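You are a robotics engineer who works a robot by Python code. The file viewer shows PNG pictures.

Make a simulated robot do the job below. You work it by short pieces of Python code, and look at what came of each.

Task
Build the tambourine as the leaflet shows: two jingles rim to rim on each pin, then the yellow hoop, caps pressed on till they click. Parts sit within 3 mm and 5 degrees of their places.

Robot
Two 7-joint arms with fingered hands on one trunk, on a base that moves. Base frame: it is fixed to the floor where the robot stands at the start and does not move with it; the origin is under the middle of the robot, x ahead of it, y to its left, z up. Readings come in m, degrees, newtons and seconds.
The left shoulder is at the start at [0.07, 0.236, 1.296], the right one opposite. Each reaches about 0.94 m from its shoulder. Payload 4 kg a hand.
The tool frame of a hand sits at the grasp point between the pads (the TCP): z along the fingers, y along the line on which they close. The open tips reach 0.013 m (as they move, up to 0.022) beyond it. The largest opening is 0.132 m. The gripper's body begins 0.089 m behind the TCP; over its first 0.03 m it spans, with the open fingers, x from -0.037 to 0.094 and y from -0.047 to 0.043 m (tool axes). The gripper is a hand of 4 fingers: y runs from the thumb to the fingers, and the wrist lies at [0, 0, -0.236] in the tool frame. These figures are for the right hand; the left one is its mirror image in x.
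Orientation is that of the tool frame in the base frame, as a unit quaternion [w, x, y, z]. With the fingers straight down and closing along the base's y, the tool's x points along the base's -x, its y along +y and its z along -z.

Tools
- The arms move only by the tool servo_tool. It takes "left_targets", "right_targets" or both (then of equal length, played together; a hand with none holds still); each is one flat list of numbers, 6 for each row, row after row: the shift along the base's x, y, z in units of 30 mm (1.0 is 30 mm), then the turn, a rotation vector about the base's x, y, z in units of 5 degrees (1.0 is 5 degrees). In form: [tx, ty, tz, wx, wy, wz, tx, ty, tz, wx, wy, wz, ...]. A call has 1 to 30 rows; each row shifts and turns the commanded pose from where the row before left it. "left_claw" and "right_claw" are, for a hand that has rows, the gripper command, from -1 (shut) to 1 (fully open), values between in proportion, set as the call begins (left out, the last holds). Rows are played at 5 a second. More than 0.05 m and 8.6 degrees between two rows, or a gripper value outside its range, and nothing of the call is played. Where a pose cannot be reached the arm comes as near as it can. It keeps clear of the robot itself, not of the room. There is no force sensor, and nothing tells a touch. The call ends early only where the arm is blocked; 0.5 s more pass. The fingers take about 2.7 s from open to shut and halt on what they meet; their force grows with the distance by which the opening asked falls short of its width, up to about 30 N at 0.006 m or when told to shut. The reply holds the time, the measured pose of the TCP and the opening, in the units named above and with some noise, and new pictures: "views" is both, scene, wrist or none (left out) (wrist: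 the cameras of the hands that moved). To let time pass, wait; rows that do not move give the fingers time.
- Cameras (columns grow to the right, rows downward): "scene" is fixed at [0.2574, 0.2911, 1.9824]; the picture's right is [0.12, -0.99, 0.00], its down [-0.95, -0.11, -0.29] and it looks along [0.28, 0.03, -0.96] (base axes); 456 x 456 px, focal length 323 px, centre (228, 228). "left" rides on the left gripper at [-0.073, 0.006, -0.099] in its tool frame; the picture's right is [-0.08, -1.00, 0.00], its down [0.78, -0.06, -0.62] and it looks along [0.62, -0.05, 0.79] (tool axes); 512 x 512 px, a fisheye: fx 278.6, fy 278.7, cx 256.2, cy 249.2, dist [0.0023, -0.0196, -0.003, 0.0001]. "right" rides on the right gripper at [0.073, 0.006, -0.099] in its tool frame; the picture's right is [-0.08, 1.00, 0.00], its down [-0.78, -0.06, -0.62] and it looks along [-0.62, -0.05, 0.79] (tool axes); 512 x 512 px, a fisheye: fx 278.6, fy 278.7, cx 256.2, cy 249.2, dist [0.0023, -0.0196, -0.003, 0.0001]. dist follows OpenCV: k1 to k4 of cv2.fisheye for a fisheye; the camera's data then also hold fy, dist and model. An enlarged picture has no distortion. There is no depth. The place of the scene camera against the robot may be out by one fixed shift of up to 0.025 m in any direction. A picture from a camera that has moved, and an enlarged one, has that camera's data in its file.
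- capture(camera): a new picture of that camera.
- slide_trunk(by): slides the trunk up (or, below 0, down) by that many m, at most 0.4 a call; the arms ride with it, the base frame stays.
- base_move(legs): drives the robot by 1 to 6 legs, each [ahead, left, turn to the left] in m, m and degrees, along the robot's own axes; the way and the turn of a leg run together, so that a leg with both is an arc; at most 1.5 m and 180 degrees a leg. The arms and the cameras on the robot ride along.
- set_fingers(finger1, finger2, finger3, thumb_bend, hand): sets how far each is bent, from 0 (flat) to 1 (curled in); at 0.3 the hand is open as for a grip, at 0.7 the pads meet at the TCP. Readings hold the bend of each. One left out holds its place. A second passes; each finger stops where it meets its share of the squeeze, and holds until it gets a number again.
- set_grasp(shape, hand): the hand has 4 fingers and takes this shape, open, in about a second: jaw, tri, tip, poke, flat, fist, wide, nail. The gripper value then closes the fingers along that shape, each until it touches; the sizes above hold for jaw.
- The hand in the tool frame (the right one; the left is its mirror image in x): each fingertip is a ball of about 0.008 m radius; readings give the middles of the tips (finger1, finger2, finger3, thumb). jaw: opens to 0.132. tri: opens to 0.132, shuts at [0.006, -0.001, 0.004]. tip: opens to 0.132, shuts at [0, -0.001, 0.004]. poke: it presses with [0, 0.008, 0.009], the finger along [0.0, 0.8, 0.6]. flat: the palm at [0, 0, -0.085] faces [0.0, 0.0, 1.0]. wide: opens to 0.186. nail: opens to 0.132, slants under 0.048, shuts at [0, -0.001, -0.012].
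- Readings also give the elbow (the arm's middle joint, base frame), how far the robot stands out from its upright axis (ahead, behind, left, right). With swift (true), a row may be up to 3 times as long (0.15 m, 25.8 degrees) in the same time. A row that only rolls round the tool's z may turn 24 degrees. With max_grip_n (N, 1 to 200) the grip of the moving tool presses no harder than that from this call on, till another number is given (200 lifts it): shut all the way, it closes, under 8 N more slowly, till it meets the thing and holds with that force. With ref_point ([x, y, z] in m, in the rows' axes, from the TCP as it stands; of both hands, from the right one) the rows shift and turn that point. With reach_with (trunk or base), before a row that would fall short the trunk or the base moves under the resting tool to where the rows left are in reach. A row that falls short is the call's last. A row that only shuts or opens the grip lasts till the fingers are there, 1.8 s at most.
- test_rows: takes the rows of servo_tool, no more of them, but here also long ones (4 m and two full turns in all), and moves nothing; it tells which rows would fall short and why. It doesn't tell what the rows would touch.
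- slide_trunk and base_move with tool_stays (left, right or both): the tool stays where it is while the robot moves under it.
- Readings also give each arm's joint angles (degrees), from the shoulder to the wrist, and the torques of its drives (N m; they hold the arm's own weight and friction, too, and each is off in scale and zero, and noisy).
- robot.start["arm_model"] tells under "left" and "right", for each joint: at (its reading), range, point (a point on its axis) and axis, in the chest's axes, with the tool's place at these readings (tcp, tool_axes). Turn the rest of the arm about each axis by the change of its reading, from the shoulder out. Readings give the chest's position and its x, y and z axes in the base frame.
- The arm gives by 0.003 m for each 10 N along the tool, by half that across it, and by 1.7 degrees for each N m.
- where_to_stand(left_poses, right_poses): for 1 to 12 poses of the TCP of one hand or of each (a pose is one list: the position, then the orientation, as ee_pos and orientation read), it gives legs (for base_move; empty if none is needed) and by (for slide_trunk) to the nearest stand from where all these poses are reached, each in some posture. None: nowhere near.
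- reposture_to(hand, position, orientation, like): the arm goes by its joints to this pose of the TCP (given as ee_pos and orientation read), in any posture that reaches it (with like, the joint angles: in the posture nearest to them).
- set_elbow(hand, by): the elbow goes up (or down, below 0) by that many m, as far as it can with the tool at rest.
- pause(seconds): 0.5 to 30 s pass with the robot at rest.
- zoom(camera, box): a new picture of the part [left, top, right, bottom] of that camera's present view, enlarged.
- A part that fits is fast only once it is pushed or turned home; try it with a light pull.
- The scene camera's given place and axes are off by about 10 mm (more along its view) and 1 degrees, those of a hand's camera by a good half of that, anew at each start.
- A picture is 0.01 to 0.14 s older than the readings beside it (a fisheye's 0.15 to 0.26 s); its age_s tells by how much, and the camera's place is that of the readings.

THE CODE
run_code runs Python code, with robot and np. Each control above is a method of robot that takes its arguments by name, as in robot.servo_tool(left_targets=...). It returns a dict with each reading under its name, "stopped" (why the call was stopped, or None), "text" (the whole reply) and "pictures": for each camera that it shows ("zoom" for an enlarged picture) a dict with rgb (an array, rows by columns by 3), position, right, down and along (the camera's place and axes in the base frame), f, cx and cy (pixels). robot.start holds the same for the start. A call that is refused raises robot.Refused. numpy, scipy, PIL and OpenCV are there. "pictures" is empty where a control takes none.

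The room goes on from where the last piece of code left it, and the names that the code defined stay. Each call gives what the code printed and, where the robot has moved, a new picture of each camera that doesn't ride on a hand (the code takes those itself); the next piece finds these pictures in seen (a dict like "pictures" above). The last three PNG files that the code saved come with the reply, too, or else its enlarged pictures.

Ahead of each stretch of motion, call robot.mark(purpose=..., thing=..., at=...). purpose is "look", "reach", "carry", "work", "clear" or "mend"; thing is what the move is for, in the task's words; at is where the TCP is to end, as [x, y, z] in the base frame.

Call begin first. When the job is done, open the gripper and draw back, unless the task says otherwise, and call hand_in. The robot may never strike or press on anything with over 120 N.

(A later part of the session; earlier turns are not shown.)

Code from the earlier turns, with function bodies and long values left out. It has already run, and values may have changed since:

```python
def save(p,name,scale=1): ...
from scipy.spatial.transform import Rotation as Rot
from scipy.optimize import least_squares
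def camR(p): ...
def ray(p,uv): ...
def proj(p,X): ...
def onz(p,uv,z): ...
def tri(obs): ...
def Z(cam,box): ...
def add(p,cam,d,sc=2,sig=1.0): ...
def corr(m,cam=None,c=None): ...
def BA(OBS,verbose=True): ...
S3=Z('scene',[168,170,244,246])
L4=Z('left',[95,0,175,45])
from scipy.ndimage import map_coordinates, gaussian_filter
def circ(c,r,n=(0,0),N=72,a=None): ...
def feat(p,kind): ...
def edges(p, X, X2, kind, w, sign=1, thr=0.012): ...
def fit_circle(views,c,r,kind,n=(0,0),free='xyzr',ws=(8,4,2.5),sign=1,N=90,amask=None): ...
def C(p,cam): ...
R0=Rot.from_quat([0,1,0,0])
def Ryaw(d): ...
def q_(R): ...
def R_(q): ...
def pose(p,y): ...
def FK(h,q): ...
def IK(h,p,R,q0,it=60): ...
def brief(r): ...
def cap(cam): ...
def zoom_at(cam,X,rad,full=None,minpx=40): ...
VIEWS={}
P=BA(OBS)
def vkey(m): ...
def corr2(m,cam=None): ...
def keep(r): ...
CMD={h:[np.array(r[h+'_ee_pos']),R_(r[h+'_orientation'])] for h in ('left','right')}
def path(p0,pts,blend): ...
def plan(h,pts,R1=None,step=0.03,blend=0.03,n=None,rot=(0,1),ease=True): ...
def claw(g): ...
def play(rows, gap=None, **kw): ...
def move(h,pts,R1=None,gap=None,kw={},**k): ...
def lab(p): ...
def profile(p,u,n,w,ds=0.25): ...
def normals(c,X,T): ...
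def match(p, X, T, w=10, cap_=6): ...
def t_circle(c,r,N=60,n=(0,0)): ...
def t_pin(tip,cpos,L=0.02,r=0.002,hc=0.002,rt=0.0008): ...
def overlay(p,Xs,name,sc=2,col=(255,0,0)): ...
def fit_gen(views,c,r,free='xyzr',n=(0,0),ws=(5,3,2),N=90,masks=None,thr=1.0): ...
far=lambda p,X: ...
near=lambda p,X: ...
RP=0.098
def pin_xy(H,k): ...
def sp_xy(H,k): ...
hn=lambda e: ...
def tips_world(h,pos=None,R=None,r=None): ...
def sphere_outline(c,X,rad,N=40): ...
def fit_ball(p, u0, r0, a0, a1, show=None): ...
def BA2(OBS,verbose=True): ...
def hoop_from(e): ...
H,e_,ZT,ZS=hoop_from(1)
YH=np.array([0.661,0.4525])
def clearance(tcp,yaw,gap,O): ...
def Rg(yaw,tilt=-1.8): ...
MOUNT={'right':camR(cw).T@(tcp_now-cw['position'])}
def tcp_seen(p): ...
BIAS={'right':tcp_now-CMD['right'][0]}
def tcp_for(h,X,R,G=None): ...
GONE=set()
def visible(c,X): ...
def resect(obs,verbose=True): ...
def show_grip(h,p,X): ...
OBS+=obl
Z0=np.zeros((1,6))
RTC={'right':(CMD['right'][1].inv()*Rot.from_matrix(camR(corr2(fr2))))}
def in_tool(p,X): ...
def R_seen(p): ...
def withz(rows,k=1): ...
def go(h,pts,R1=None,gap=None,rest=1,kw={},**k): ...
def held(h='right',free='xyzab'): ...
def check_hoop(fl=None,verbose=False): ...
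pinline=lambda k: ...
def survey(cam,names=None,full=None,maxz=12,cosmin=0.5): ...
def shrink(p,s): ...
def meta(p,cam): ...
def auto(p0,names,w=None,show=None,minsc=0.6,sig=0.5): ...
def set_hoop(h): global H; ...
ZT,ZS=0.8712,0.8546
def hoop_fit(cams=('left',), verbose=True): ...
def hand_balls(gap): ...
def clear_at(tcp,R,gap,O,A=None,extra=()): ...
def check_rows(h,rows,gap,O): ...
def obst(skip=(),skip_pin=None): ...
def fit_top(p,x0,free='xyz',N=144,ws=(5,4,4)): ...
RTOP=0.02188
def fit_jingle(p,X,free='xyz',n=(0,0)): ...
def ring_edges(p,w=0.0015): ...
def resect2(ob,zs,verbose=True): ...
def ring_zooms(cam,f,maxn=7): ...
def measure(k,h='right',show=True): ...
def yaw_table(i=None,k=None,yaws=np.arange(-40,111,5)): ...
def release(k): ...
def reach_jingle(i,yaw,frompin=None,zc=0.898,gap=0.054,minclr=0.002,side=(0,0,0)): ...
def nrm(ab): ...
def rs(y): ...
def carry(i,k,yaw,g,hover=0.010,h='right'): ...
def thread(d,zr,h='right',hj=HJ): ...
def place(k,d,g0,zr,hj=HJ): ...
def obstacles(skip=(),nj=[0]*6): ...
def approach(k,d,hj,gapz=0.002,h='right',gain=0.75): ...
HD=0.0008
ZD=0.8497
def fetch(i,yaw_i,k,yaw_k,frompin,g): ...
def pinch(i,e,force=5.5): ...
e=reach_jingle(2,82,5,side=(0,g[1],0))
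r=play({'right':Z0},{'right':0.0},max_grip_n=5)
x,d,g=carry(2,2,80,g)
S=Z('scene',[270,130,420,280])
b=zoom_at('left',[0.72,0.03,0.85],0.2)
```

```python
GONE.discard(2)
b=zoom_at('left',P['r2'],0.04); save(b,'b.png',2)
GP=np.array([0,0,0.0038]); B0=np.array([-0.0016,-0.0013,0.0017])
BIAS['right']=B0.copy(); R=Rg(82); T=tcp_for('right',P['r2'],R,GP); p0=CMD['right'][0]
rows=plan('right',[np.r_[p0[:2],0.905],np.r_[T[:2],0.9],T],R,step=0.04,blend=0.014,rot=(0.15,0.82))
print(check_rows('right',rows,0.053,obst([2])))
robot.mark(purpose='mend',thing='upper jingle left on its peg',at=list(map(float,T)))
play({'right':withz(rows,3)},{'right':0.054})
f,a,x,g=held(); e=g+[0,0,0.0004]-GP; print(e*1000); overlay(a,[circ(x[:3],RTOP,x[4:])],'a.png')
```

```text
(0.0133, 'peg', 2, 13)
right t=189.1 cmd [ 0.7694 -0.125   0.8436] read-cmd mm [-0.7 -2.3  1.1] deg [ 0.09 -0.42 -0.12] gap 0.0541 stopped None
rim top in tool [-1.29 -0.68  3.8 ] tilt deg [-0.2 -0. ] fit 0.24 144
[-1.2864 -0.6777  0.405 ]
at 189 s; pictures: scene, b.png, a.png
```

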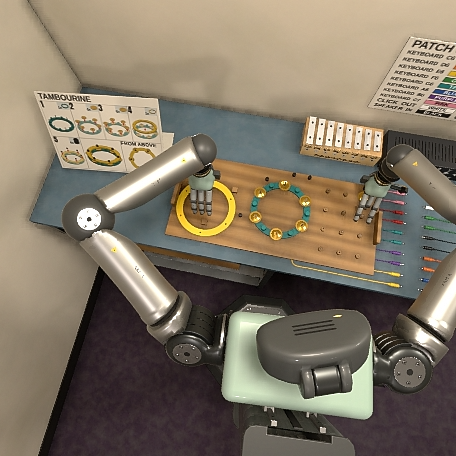

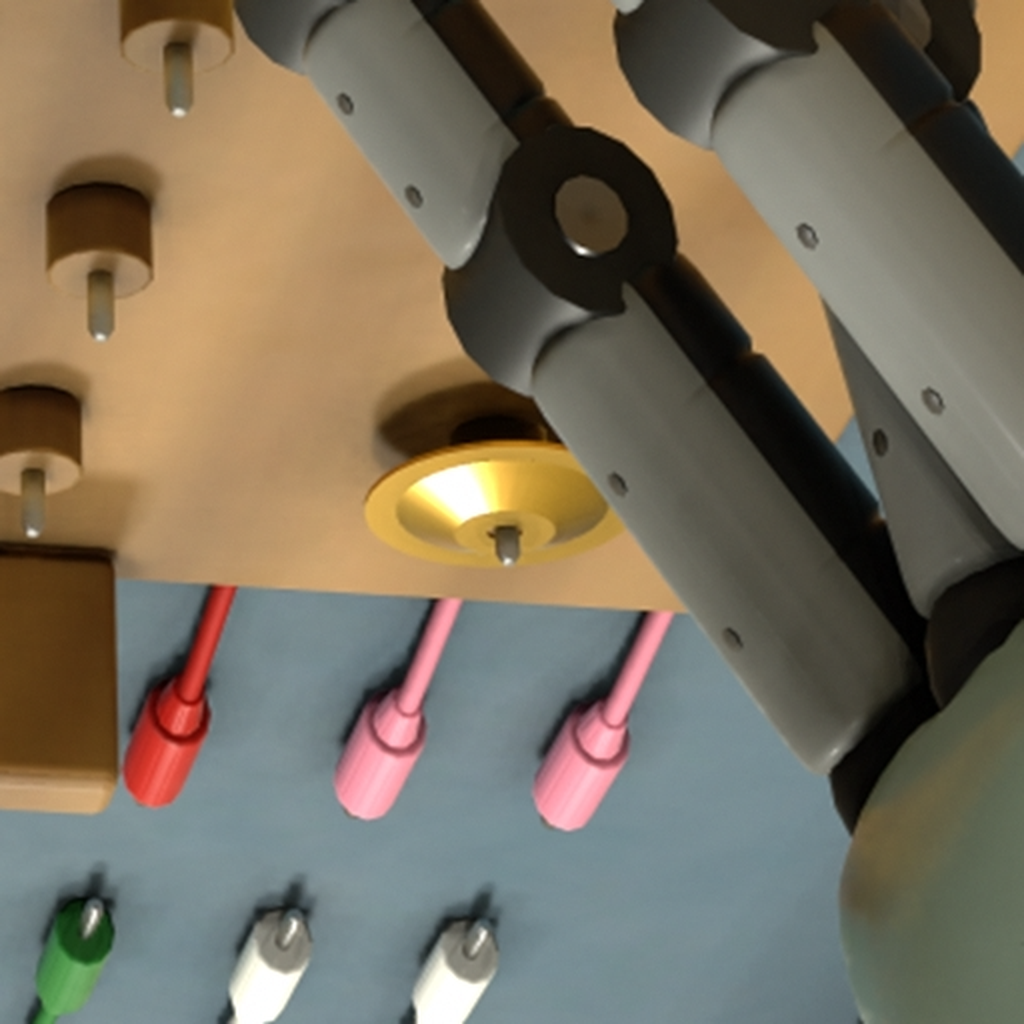

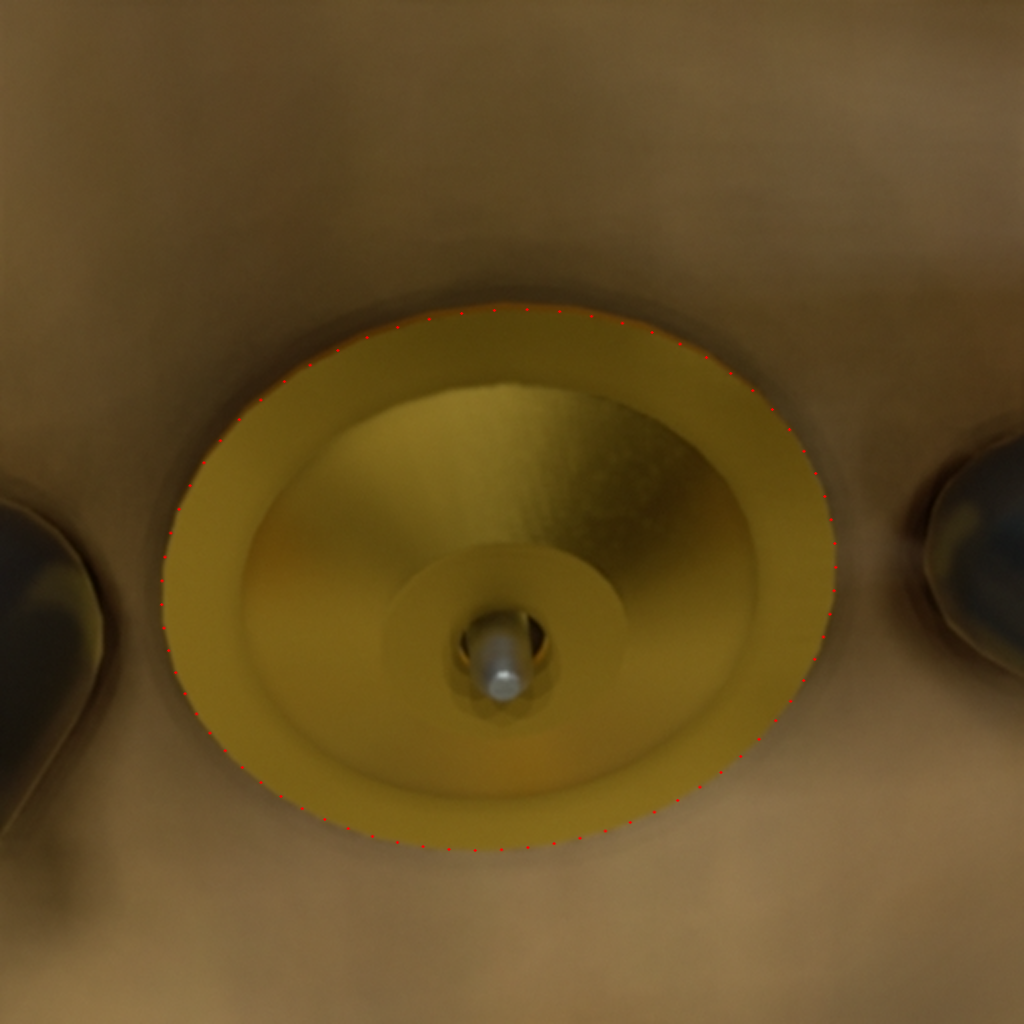

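```python
r=play({'right':Z0},{'right':0.0},max_grip_n=6.5); GONE.add(2); f,a,x,g=held(); g0=g
robot.mark(purpose='carry',thing='upper jingle',at=[*map(float,pin_xy(H,2)),0.851])
r=play({'right':withz(np.c_[np.zeros((4,2)),np.array([0.0015,0.002,0.003,0.004])/0.03,np.zeros((4,3))],1)})
f,a,x,g=held(); overlay(a,[circ(x[:3],RTOP,x[4:])],'a.png')
assert r['right_finger_gap']>0.034 and np.abs(g-g0).max()<0.0015
R=Rg(80); T=tcp_for('right',np.r_[pin_xy(H,2),ZT+HD+0.010],R,g); p0=CMD['right'][0]
rows=plan('right',[np.r_[p0[:2],0.905],T+[0,0,0.034],T],R,step=0.04,blend=0.018,rot=(0.15,0.8))
r=play({'right':withz(rows,4)}); assert r['right_finger_gap']>0.034
x,d,g=measure(2); assert np.abs(d[:2]).max()<0.004
x,d,g=approach(2,d,HD,gain=0.6)
```

```text
right t=190.8 cmd [ 0.7694 -0.125   0.8436] read-cmd mm [-0.5 -2.1  1. ] deg [ 0.26 -0.28 -0.03] gap 0.0382 stopped None
rim top in tool [-0.7  -1.39  3.27] tilt deg [-0.8  0.2] fit 0.25 119
right t=192.9 cmd [ 0.7694 -0.125   0.8541] read-cmd mm [-0.5 -0.  -0.2] deg [ 0.35 -0.2  -0.12] gap 0.0382 stopped None
rim top in tool [-0.82 -1.1   3.4 ] tilt deg [-0.7 -0.1] fit 0.26 118
right t=197.4 cmd [0.783  0.1686 0.8837] read-cmd mm [-0.7 -2.2  0.6] deg [-0.09 -0.08 -0.23] gap 0.0382 stopped None
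rim top in tool [-1.02 -1.09  3.57] tilt deg [-0.9 -0.2] fit 0.26 118
  view [ 0.9  1.5 -1.2  0.5  0.3 -0.1] {'p1_1': 2.8, 's1_1': 0.4, 's2_1': 0.2, 'p3_1': 1.5} edges 62 1.1
  rim - pin tip mm [ 0.58 -0.18 10.21] +- [0.11 0.15 0.23] tilt [-0.8 -0.1] bias [-1.1 -1.7  1.3]
right t=198.7 cmd [0.7826 0.1687 0.8763] read-cmd mm [-1.5 -1.5 -0.1] deg [-0.09 -0.08 -0.23] gap 0.0382 stopped None
rim top in tool [-0.96 -1.08  3.47] tilt deg [-0.9 -0. ] fit 0.25 118
  view [ 1.5  0.2 -0.4  0.8  0.5 -0.2] {'p1_1': 3.3, 's1_1': 0.7, 's2_1': 0.8, 'p3_1': 1.4} edges 54 0.7
  rim - pin tip mm [-0.62 -1.33  3.39] +- [0.11 0.16 0.23] tilt [-0.8 -0. ] bias [-1.9 -2.9  1.8]
at 199 s; pictures: scene, a.png, b.png
```

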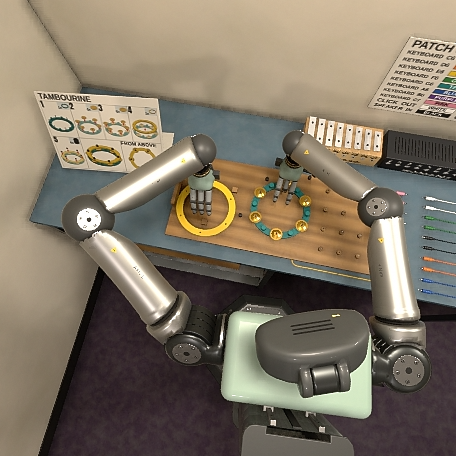

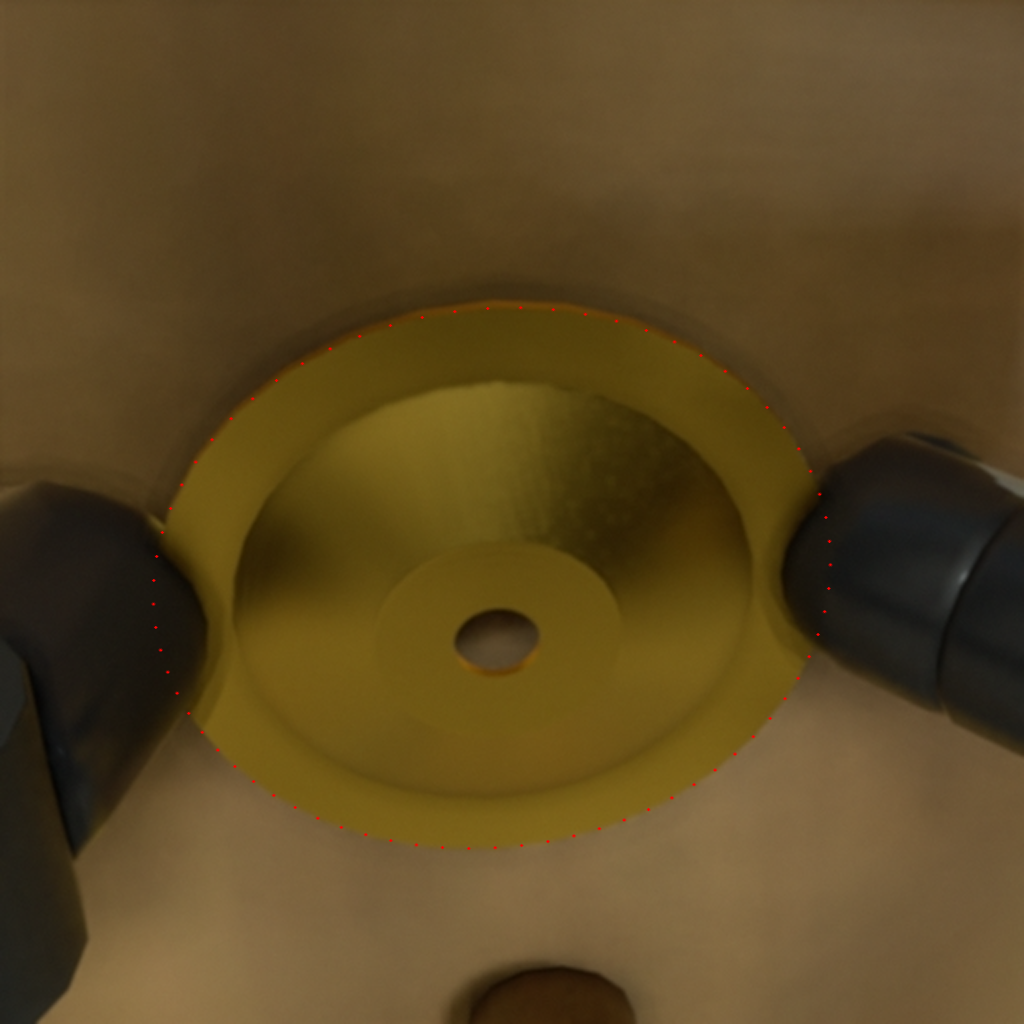

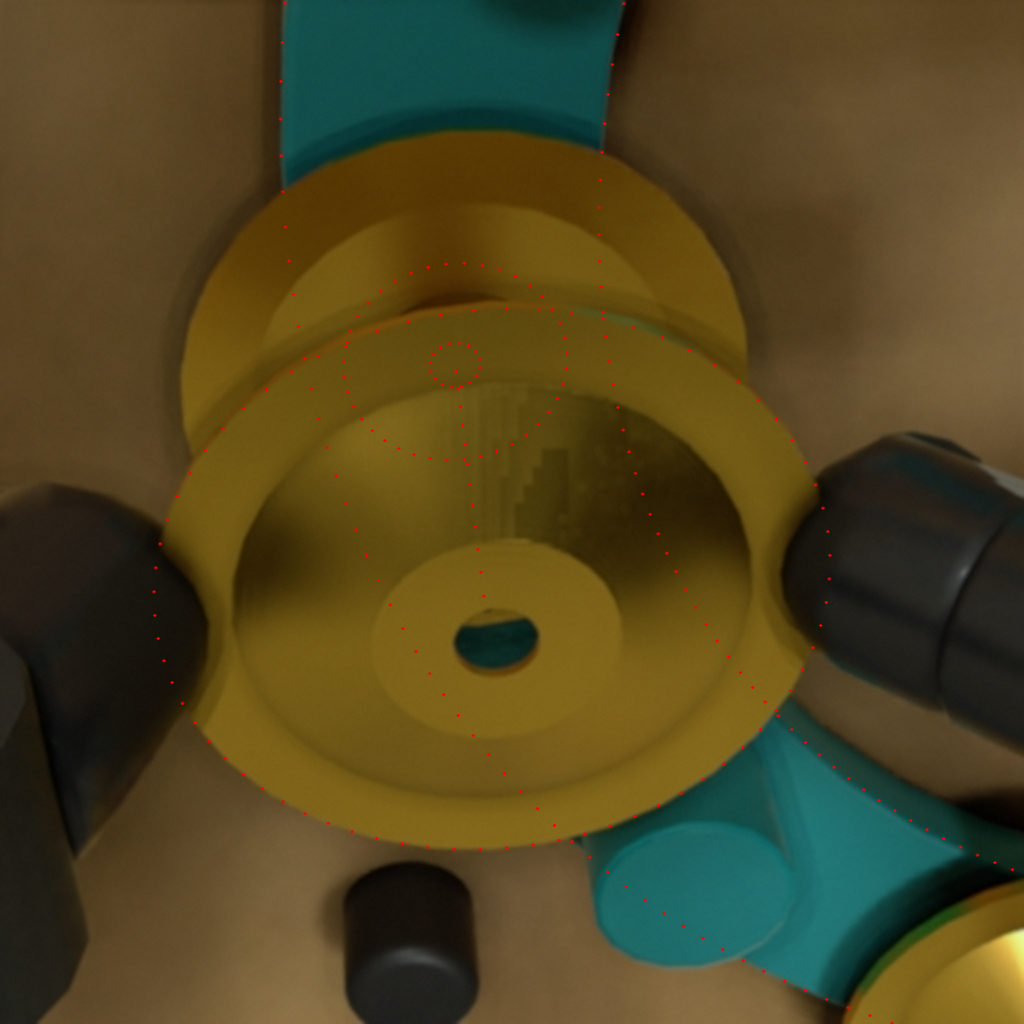

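```python
g=place(2,d,g,ZD,HD)
fl=cap('left'); Y1=zoom_at('left',np.r_[YH,0.845],0.125,fl); save(Y1,'a.png',2)
b=zoom_at('left',np.r_[H[:2],0.85],0.125,fl); save(b,'b.png',2)
```

```text
right t=200.6 cmd [0.783  0.1696 0.8514] read-cmd mm [-1.  -0.2  0.8] deg [-0.16  0.   -0.14] gap 0.0373 stopped None
rim top in tool [-0.67 -1.1   3.41] tilt deg [-0.2 -0. ] fit 0.28 114
  slip mm [ 0.3 -0.  -0.1]
right t=202.3 cmd [0.783  0.1696 0.8514] read-cmd mm [-1.2 -0.2  1.1] deg [-0.09 -0.08 -0.14] gap 0.0533 stopped None
rim top in tool [-0.81 -0.94  6.03] tilt deg [-0.2 -0.1] fit 0.25 137
hoop shift mm,mrad [-0.2   0.04 -0.42] +- [0.57 0.53 1.54] [10, 4] cost 7.0
at 202 s; pictures: scene, c.png, a.png, b.png
```

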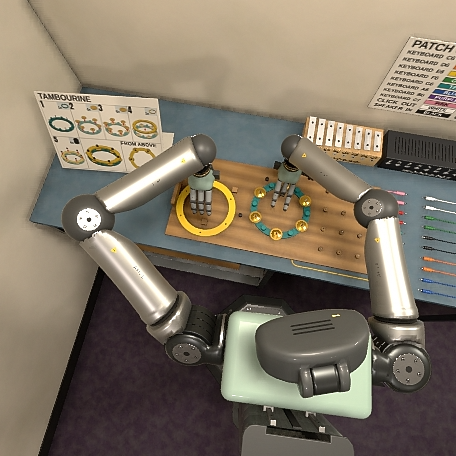

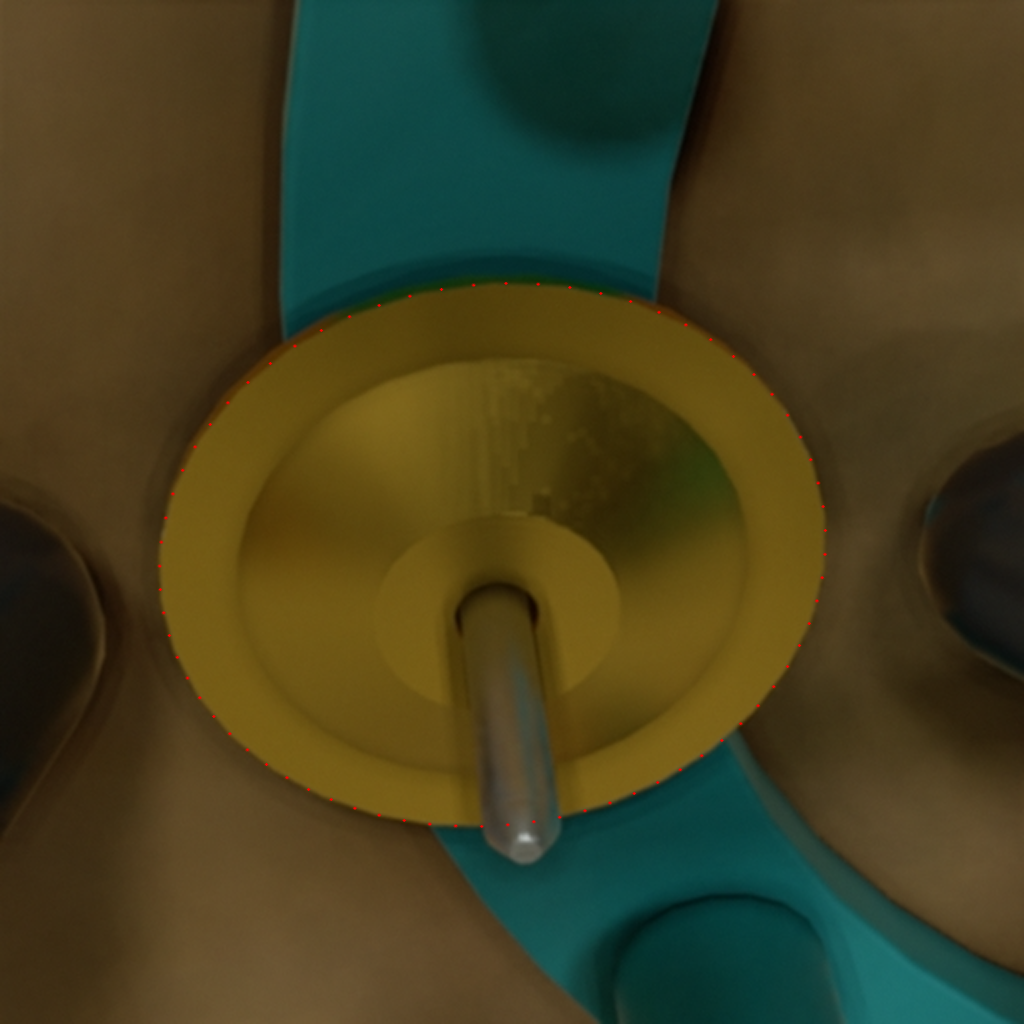

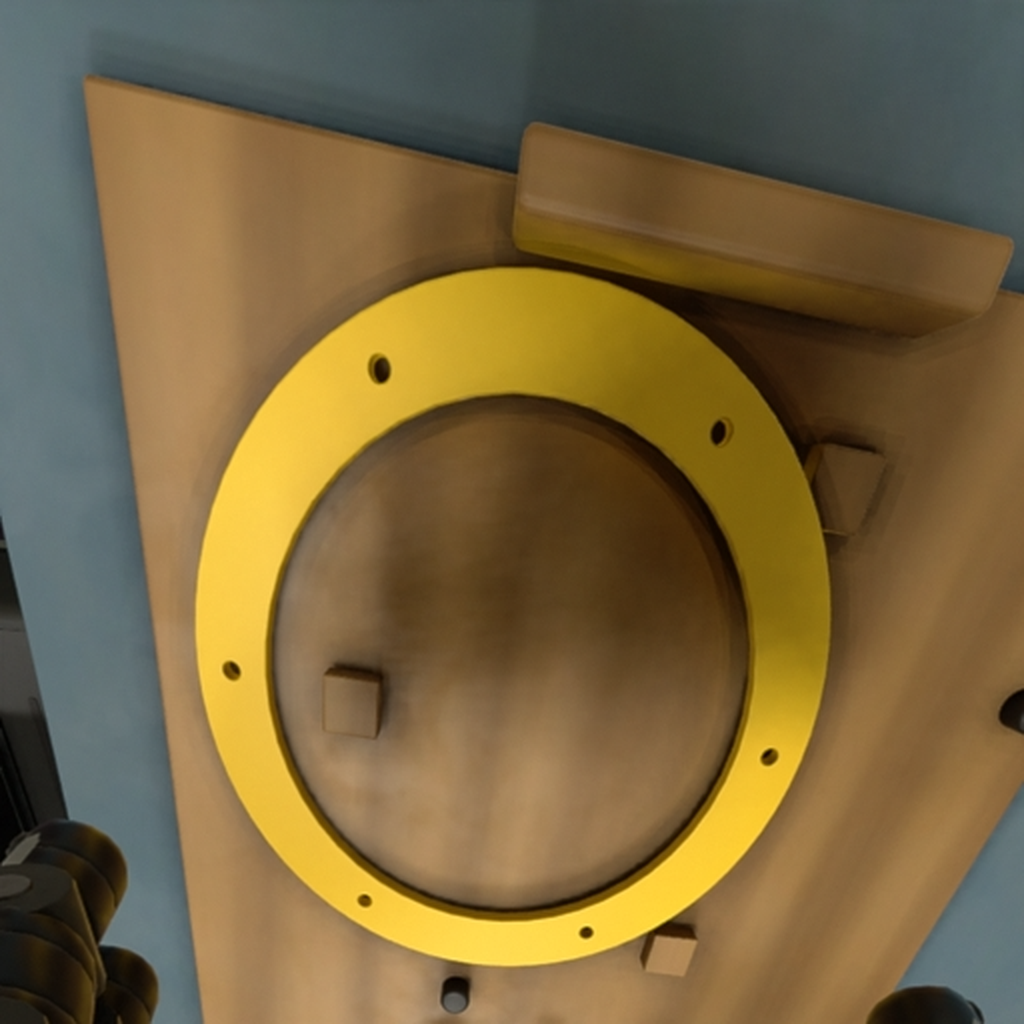

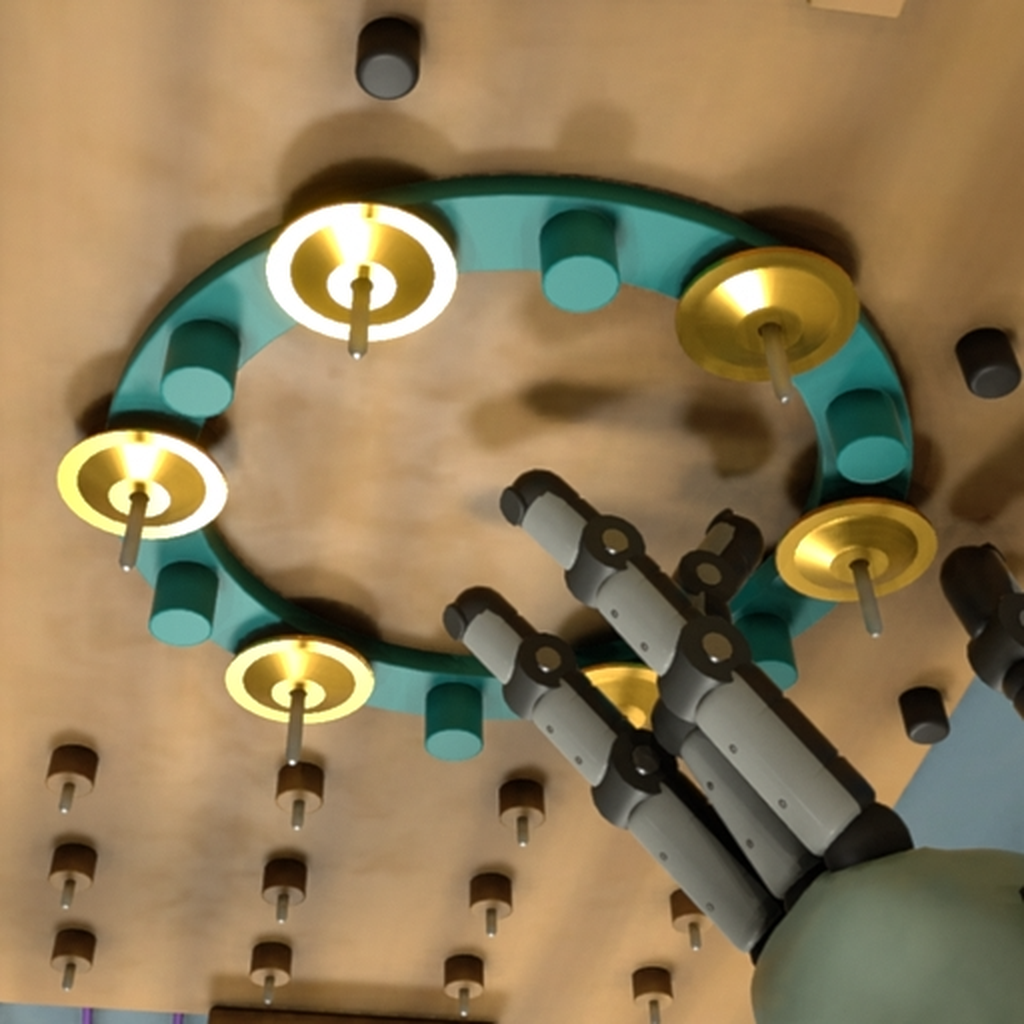

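```python
RHOLE=0.003
def yR(y): return Rot.from_rotvec([y[3],y[4],0])*Rot.from_euler('z',y[5])
def y_model(N=180,NH=20,rh=None,ro=0.1099,ri=0.0858):
    rh=rh or RHOLE; X=[];T=[];O=[];K=[]
    a=np.linspace(0,2*np.pi,N,endpoint=False); e=np.c_[np.cos(a),np.sin(a),0*a]; t=np.c_[-np.sin(a),np.cos(a),0*a]
    X+=[e*ro,e*ri]; T+=[t,t]; O+=[e,-e]; K+=[np.full(N,-1),np.full(N,-2)]
    a=np.linspace(0,2*np.pi,NH,endpoint=False); e=np.c_[np.cos(a),np.sin(a),0*a]; t=np.c_[-np.sin(a),np.cos(a),0*a]
    for k in range(6):
        an=np.radians(60*(k-2)); X.append(e*rh+[RP*np.cos(an),RP*np.sin(an),0]); T.append(t); O.append(-e); K.append(np.full(NH,k))
    return np.concatenate(X),np.concatenate(T),np.concatenate(O),np.concatenate(K)
def y_holes(y): return np.array([y[:3]+yR(y).apply([RP*np.cos(np.radians(60*(k-2))),RP*np.sin(np.radians(60*(k-2))),0]) for k in range(6)])
def y_edges(p,y,w,M):
    X,T,O,K=M; c=corr2(p); R=yR(y); Xw=y[:3]+R.apply(X); dz=(Xw-c['position'])@c['along']; D=np.linalg.norm(Xw-c['position'],axis=1)
    idx=np.where(dz>0.35*D)[0]
    if len(idx)==0: return []
    u,n=normals(c,Xw[idx],R.apply(T[idx])); n*=np.sign(np.sum(n*(proj(c,Xw[idx]+R.apply(O[idx])*0.0005)-u),1))[:,None]
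    ww=max(2.5,w*p['f']/np.median(dz[idx])); W=p['rgb'].shape[0]; m=(u.min(1)>ww+4)&(u.max(1)<W-ww-4); idx,u,n=idx[m],u[m],n[m]
    if len(idx)==0: return []
    s,v,g=profile(p,u,n,ww+2); ui=u-n*(ww+1); Fy=map_coordinates(feat(p,'yellow'),[ui[:,1],ui[:,0]],order=1); Li=map_coordinates(lab(p)[...,0],[ui[:,1],ui[:,0]],order=1)
    out=[]; Rc=camR(c)
    for j in range(len(idx)):
        if Fy[j]<0.8 or Li[j]<30: continue
        gj=g[j]; pk=[i for i in range(6,len(s)-6) if gj[i]>=gj[i-1] and gj[i]>gj[i+1] and gj[i]>max(1.5,0.3*gj.max())]
        if not pk: continue
        e=u[j]+n[j]*s[pk[0]]; d0=ray(c,e)[0]; nn=np.cross(d0,ray(c,e+[-n[j,1],n[j,0]])[0]); out.append((idx[j],c['position'],nn/np.linalg.norm(nn),max(0.00012,0.4*dz[idx[j]]/p['f'])))
    return out
def fit_yellow(views,y,ws=(0.003,0.0015,0.001),free=range(6),M=None,verbose=True):
    y=np.array(y,float); M=M or y_model(); free=list(free)
    for w in ws:
        E=[e for p in views for e in y_edges(p,y,w,M)]; I=np.array([e[0] for e in E]); Cc=np.array([e[1] for e in E]); Nn=np.array([e[2] for e in E]); Sg=np.array([e[3] for e in E])
        def f(z):
            yy=y.copy(); yy[free]=z; return np.sum((yy[:3]+yR(yy).apply(M[0][I])-Cc)*Nn,1)/Sg
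        s=least_squares(f,y[free],loss='cauchy',f_scale=1.0,x_scale=[0.001 if i<3 else 0.01 for i in free]); y[free]=s.x
    if verbose: print('yellow',y[:3],'deg',np.round(np.degrees(y[3:]),2),'edges',{k:int((M[3][I]==k).sum()) for k in range(-2,6)},'med',np.median(np.abs(s.fun)).round(2))
    return y
ob,zs=survey('left',full=fl); resect2(ob,zs+ring_zooms('left',fl))
hp=np.array([P[f'h{j}'] for j in (2,1,0,5,4,3)])
y0=least_squares(lambda y:(y_holes(y)-hp).ravel(),[0.66,0.452,0.843,0,0,-0.06]).x; print(y0)
YV=[Y1,VIEWS['L_a'][2],VIEWS['L_b'][2],dict(S3,cam='scene'),dict(L4,cam='left')]
Y=fit_yellow([Y1],y0); Y=fit_yellow(YV,Y); print(y_holes(Y))
M=y_model(); overlay(Y1,[Y[:3]+yR(Y).apply(M[0])],'a.png')
hz=zoom_at('left',y_holes(Y)[5],0.018,fl); overlay(hz,[Y[:3]+yR(Y).apply(M[0])],'b.png')
hz2=zoom_at('left',Y[:3]+[0,-0.088,-0.003],0.02,fl); M2=y_model(720); overlay(hz2,[Y[:3]+yR(Y).apply(M2[0]),Y[:3]+yR(Y).apply(M2[0][M2[3]==-2]-[0,0,0.006])],'c.png')
```

```text
view [ 1.4  0.2 -1.6 -0.5  0.   0. ] {'p4_1': 0.6, 's3_1': 0.8, 'p3_1': 1.4, 'p0_1': 1.0, 's0_1': 0.5, 's4_1': 0.7, 'p5_1': 0.4, 's5_1': 0.4, 's2_1': 0.9, 'p2_1': 1.5} edges 87 0.6
[ 0.6619  0.4529  0.8433  0.0322 -0.0403 -0.0762]
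yellow [0.6618 0.4518 0.8441] deg [ 1.99 -2.74 -4.4 ] edges {-2: 180, -1: 180, 0: 20, 1: 20, 2: 20, 3: 14, 4: 20, 5: 20} med 0.42
yellow [0.6617 0.4527 0.8438] deg [ 1.43 -2.48 -4.42] edges {-2: 785, -1: 767, 0: 100, 1: 80, 2: 80, 3: 74, 4: 78, 5: 100} med 0.63
[[0.6065 0.3719 0.8394]
 [0.7041 0.3643 0.8435]
 [0.7594 0.4451 0.8479]
 [0.717  0.5334 0.8482]
 [0.6194 0.541  0.8442]
 [0.5641 0.4602 0.8398]]
at 202 s; pictures: a.png, b.png, c.png
```

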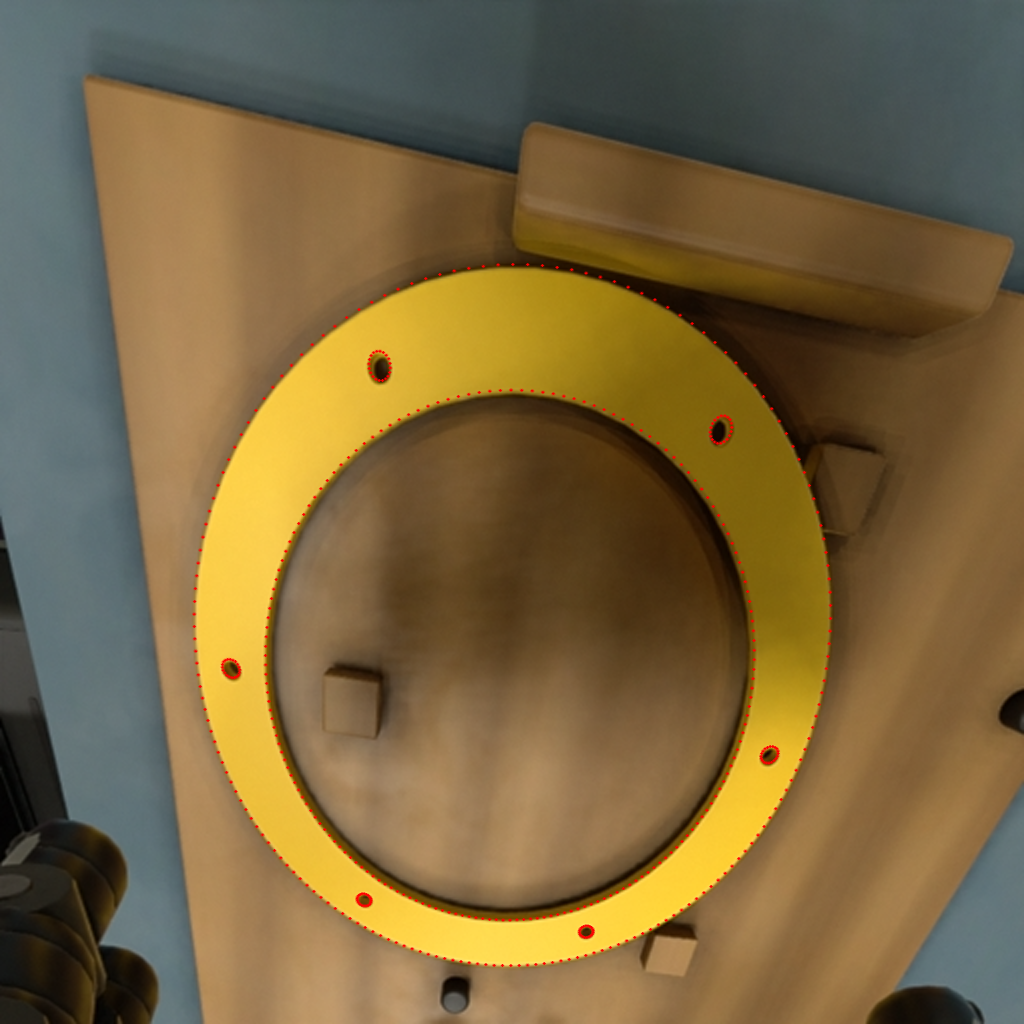

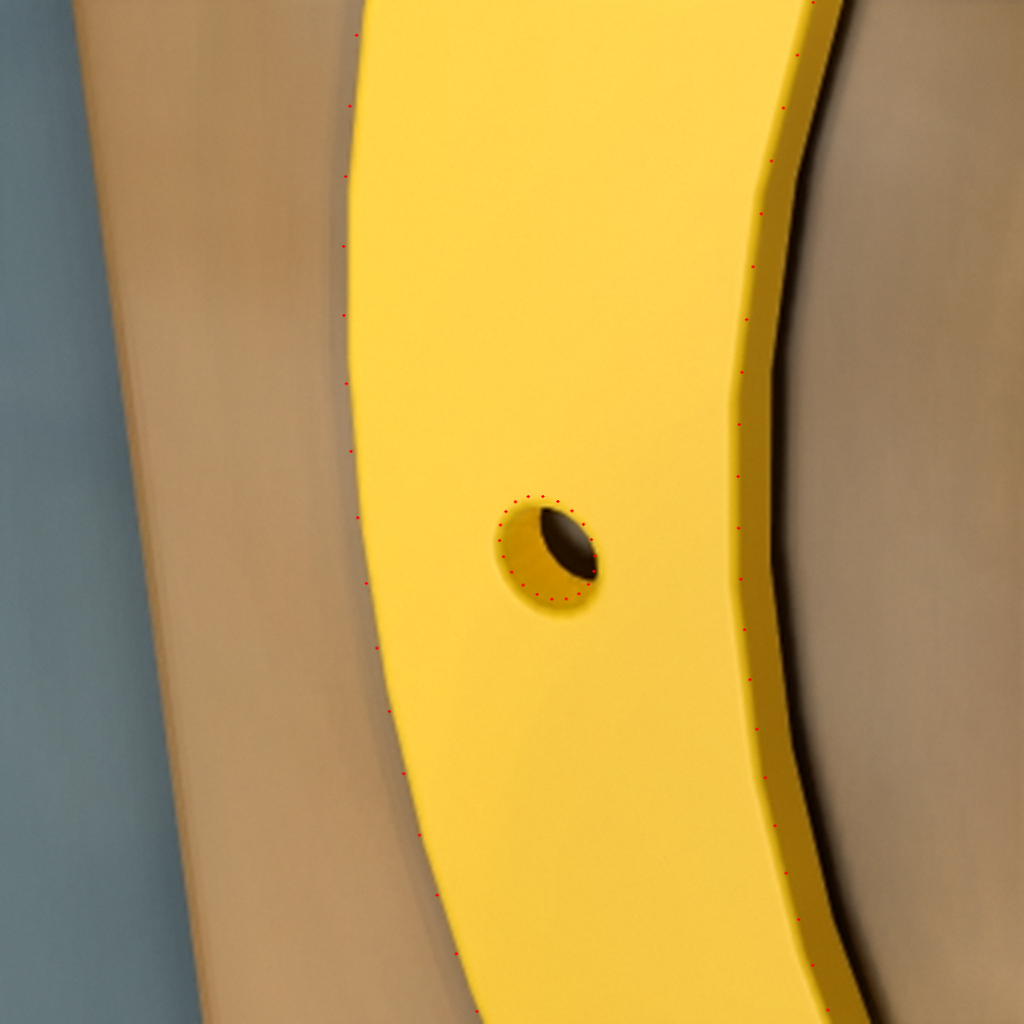

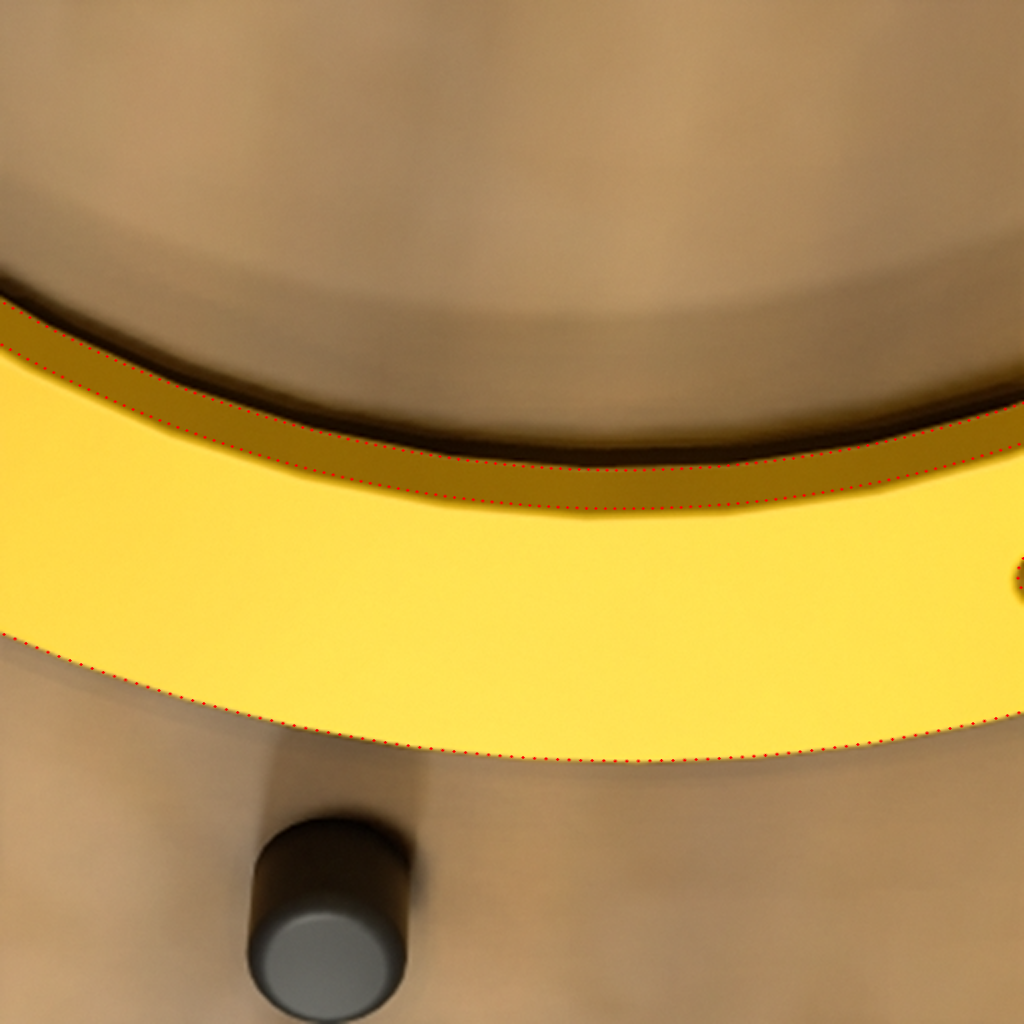

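```python
mL=[o[0] for o in OBS if o[1]=='TLth'][0]; cL=corr2(mL); RL=CMD['left'][1]
tl=np.array(robot.start['left_fingertips']); tcpL=((P['TLf1']-RL.apply(tl[0]))+(P['TLth']-RL.apply(tl[3])))/2
MOUNT['left']=camR(cL).T@(tcpL-cL['position']); RTC['left']=RL.inv()*Rot.from_matrix(camR(cL))
print(tcpL,CMD['left'][0],tcp_seen(fl),(R_seen(fl)*RL.inv()).as_rotvec(degrees=True)); BIAS['left']=tcp_seen(fl)-CMD['left'][0]
c1=corr2(Y1); print('block right',onz(c1,np.array([(645,975),(685,976),(697,940),(658,938)])/2,0.841))
TH=0.007; AG=np.radians(-30)
def y_grasp(y,rad=0.0965,zt=0.0042):
    R=yR(y)*Ryaw(60); X=y[:3]+yR(y).apply([rad*np.cos(AG),rad*np.sin(AG),-TH/2]); return X-R.apply([0,0,zt]),R
Y=fit_yellow(YV,Y); TG,RG=y_grasp(Y); print(TG,(RG*R0.inv()).as_rotvec(degrees=True))
for b_ in [(-0.023,0.03,0.005),(0,0.03,0.005),(0.023,0.03,0.005),(0,-0.031,0.0035)]: print(TG+RG.apply(b_))
rowsR=plan('right',[CMD['right'][0]+[0,0,0.06],[0.66,-0.03,0.935]],Rg(85,0),step=0.04,blend=0.025,rot=(0.3,1))
rowsL=plan('left',[TG-BIAS['left']+[0,0,0.06],TG-BIAS['left']+[0,0,0.016]],RG,n=len(rowsR),blend=0.025,rot=(0,0.8))
print(check_rows('right',rowsR,0.053,obst([],2)),len(rowsR))
print(robot.test_rows(left_targets=[float(v) for v in rowsL.ravel()],right_targets=[float(v) for v in rowsR.ravel()])['text'])
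```

```text
[0.6609 0.44   1.0098] [0.6613 0.4402 1.01  ] [0.661  0.4396 1.0097] [-0.0255 -0.0333 -0.0664]
block right [[0.7353 0.3415 0.841 ]
 [0.7541 0.3421 0.841 ]
 [0.7549 0.3616 0.841 ]
 [0.7372 0.3616 0.841 ]]
yellow [0.6617 0.4527 0.8438] deg [ 1.42 -2.48 -4.42] edges {-2: 785, -1: 767, 0: 100, 1: 80, 2: 80, 3: 74, 4: 78, 5: 100} med 0.63
[0.7413 0.3981 0.8466] [ 0.1076 -2.9712 55.5726]
[0.7297 0.4341 0.842 ]
[0.7168 0.4152 0.841 ]
[0.7038 0.3962 0.8399]
[0.767  0.3806 0.8438]
(0.0149, 'cap', 3, 0) 11
every row is in reach
left fingertips at the last pose, as now bent (base frame): [[0.694, 0.46, 0.857], [0.681, 0.441, 0.856], [0.668, 0.422, 0.855], [0.804, 0.356, 0.86]]
right fingertips at the last pose, as now bent (base frame): [[0.557, -0.045, 0.943], [0.624, -0.028, 0.929], [0.564, 0.001, 0.941], [0.695, -0.034, 0.93]]
at 202 s; pictures: scene
```

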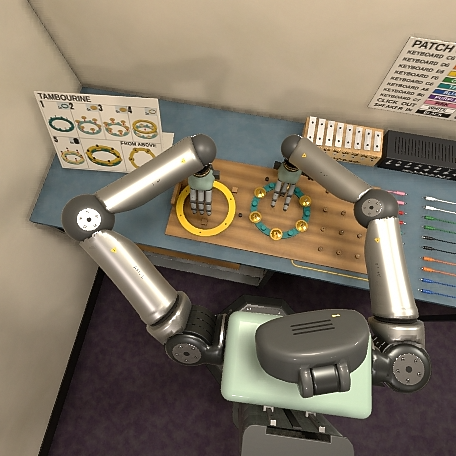

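```python
robot.mark(purpose='reach',thing='yellow hoop',at=list(map(float,TG)))
r=play({'left':withz(rowsL,4),'right':withz(rowsR,4)},{'left':0.046,'right':0.10},max_grip_n=200)
def yellow_zooms(cam,f,y,cosmin=0.5,rad=0.034):
    c=corr2(f); out=[]
    for an in np.radians(np.arange(0,360,30)):
        X=y[:3]+yR(y).apply([RP*np.cos(an),RP*np.sin(an),0])
        if cam=='scene' or (visible(c,X) and (X-c['position'])@c['along']/np.linalg.norm(X-c['position'])>cosmin):
            try: out.append(zoom_at(cam,X,rad,f))
            except robot.Refused: pass
    return out
fl=cap('left'); zl=yellow_zooms('left',fl,Y); Yl=fit_yellow(zl,Y)
def y_in_tool(p,y): return in_tool(p,y[:3]),R_seen(p).inv()*yR(y)
Tg,Rg_=y_grasp(Yl); print('grasp pose in tool now',in_tool(fl,Tg)*1000,(Rg_*R_seen(fl).inv()).as_rotvec(degrees=True))
a=zoom_at('left',tcp_seen(fl)-[0,0,0.012],0.05,fl); tw=tcp_seen(fl)+R_seen(fl).apply(np.array(r['left_fingertips']))
overlay(a,[Yl[:3]+yR(Yl).apply(M2[0])]+[sphere_outline(corr2(a),t,rr) for t,rr in zip(tw,(0.008,0.008,0.008,0.0093))],'a.png'); save(fl,'b.png',2)
fr=cap('right'); save(fr,'c.png',2); print(r['left_fingertips'])
```

```text
left t=206.2 cmd [0.7416 0.3986 0.8629] read-cmd mm [ 0.6 -0.3  1.6] deg [ 0.02 -0.   -0.15] gap 0.0464 stopped None
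right t=206.2 cmd [ 0.66  -0.03   0.935] read-cmd mm [-1.6 -2.3 -0.9] deg [ 0.16 -0.01  0.22] gap 0.0993 stopped None
yellow [0.6629 0.4532 0.8432] deg [ 1.76 -2.45 -4.39] edges {-2: 168, -1: 152, 0: 0, 1: 20, 2: 38, 3: 19, 4: 0, 5: 20} med 0.74
grasp pose in tool now [ 0.1469  0.0674 16.8207] [ 0.5496 -0.0276  0.057 ]
[[-0.0236, 0.0312, 0.0053], [0.0001, 0.0301, 0.0045], [0.0227, 0.0312, 0.004], [0.0003, -0.0334, 0.0045]]
at 206 s; pictures: scene, a.png, b.png, c.png
```

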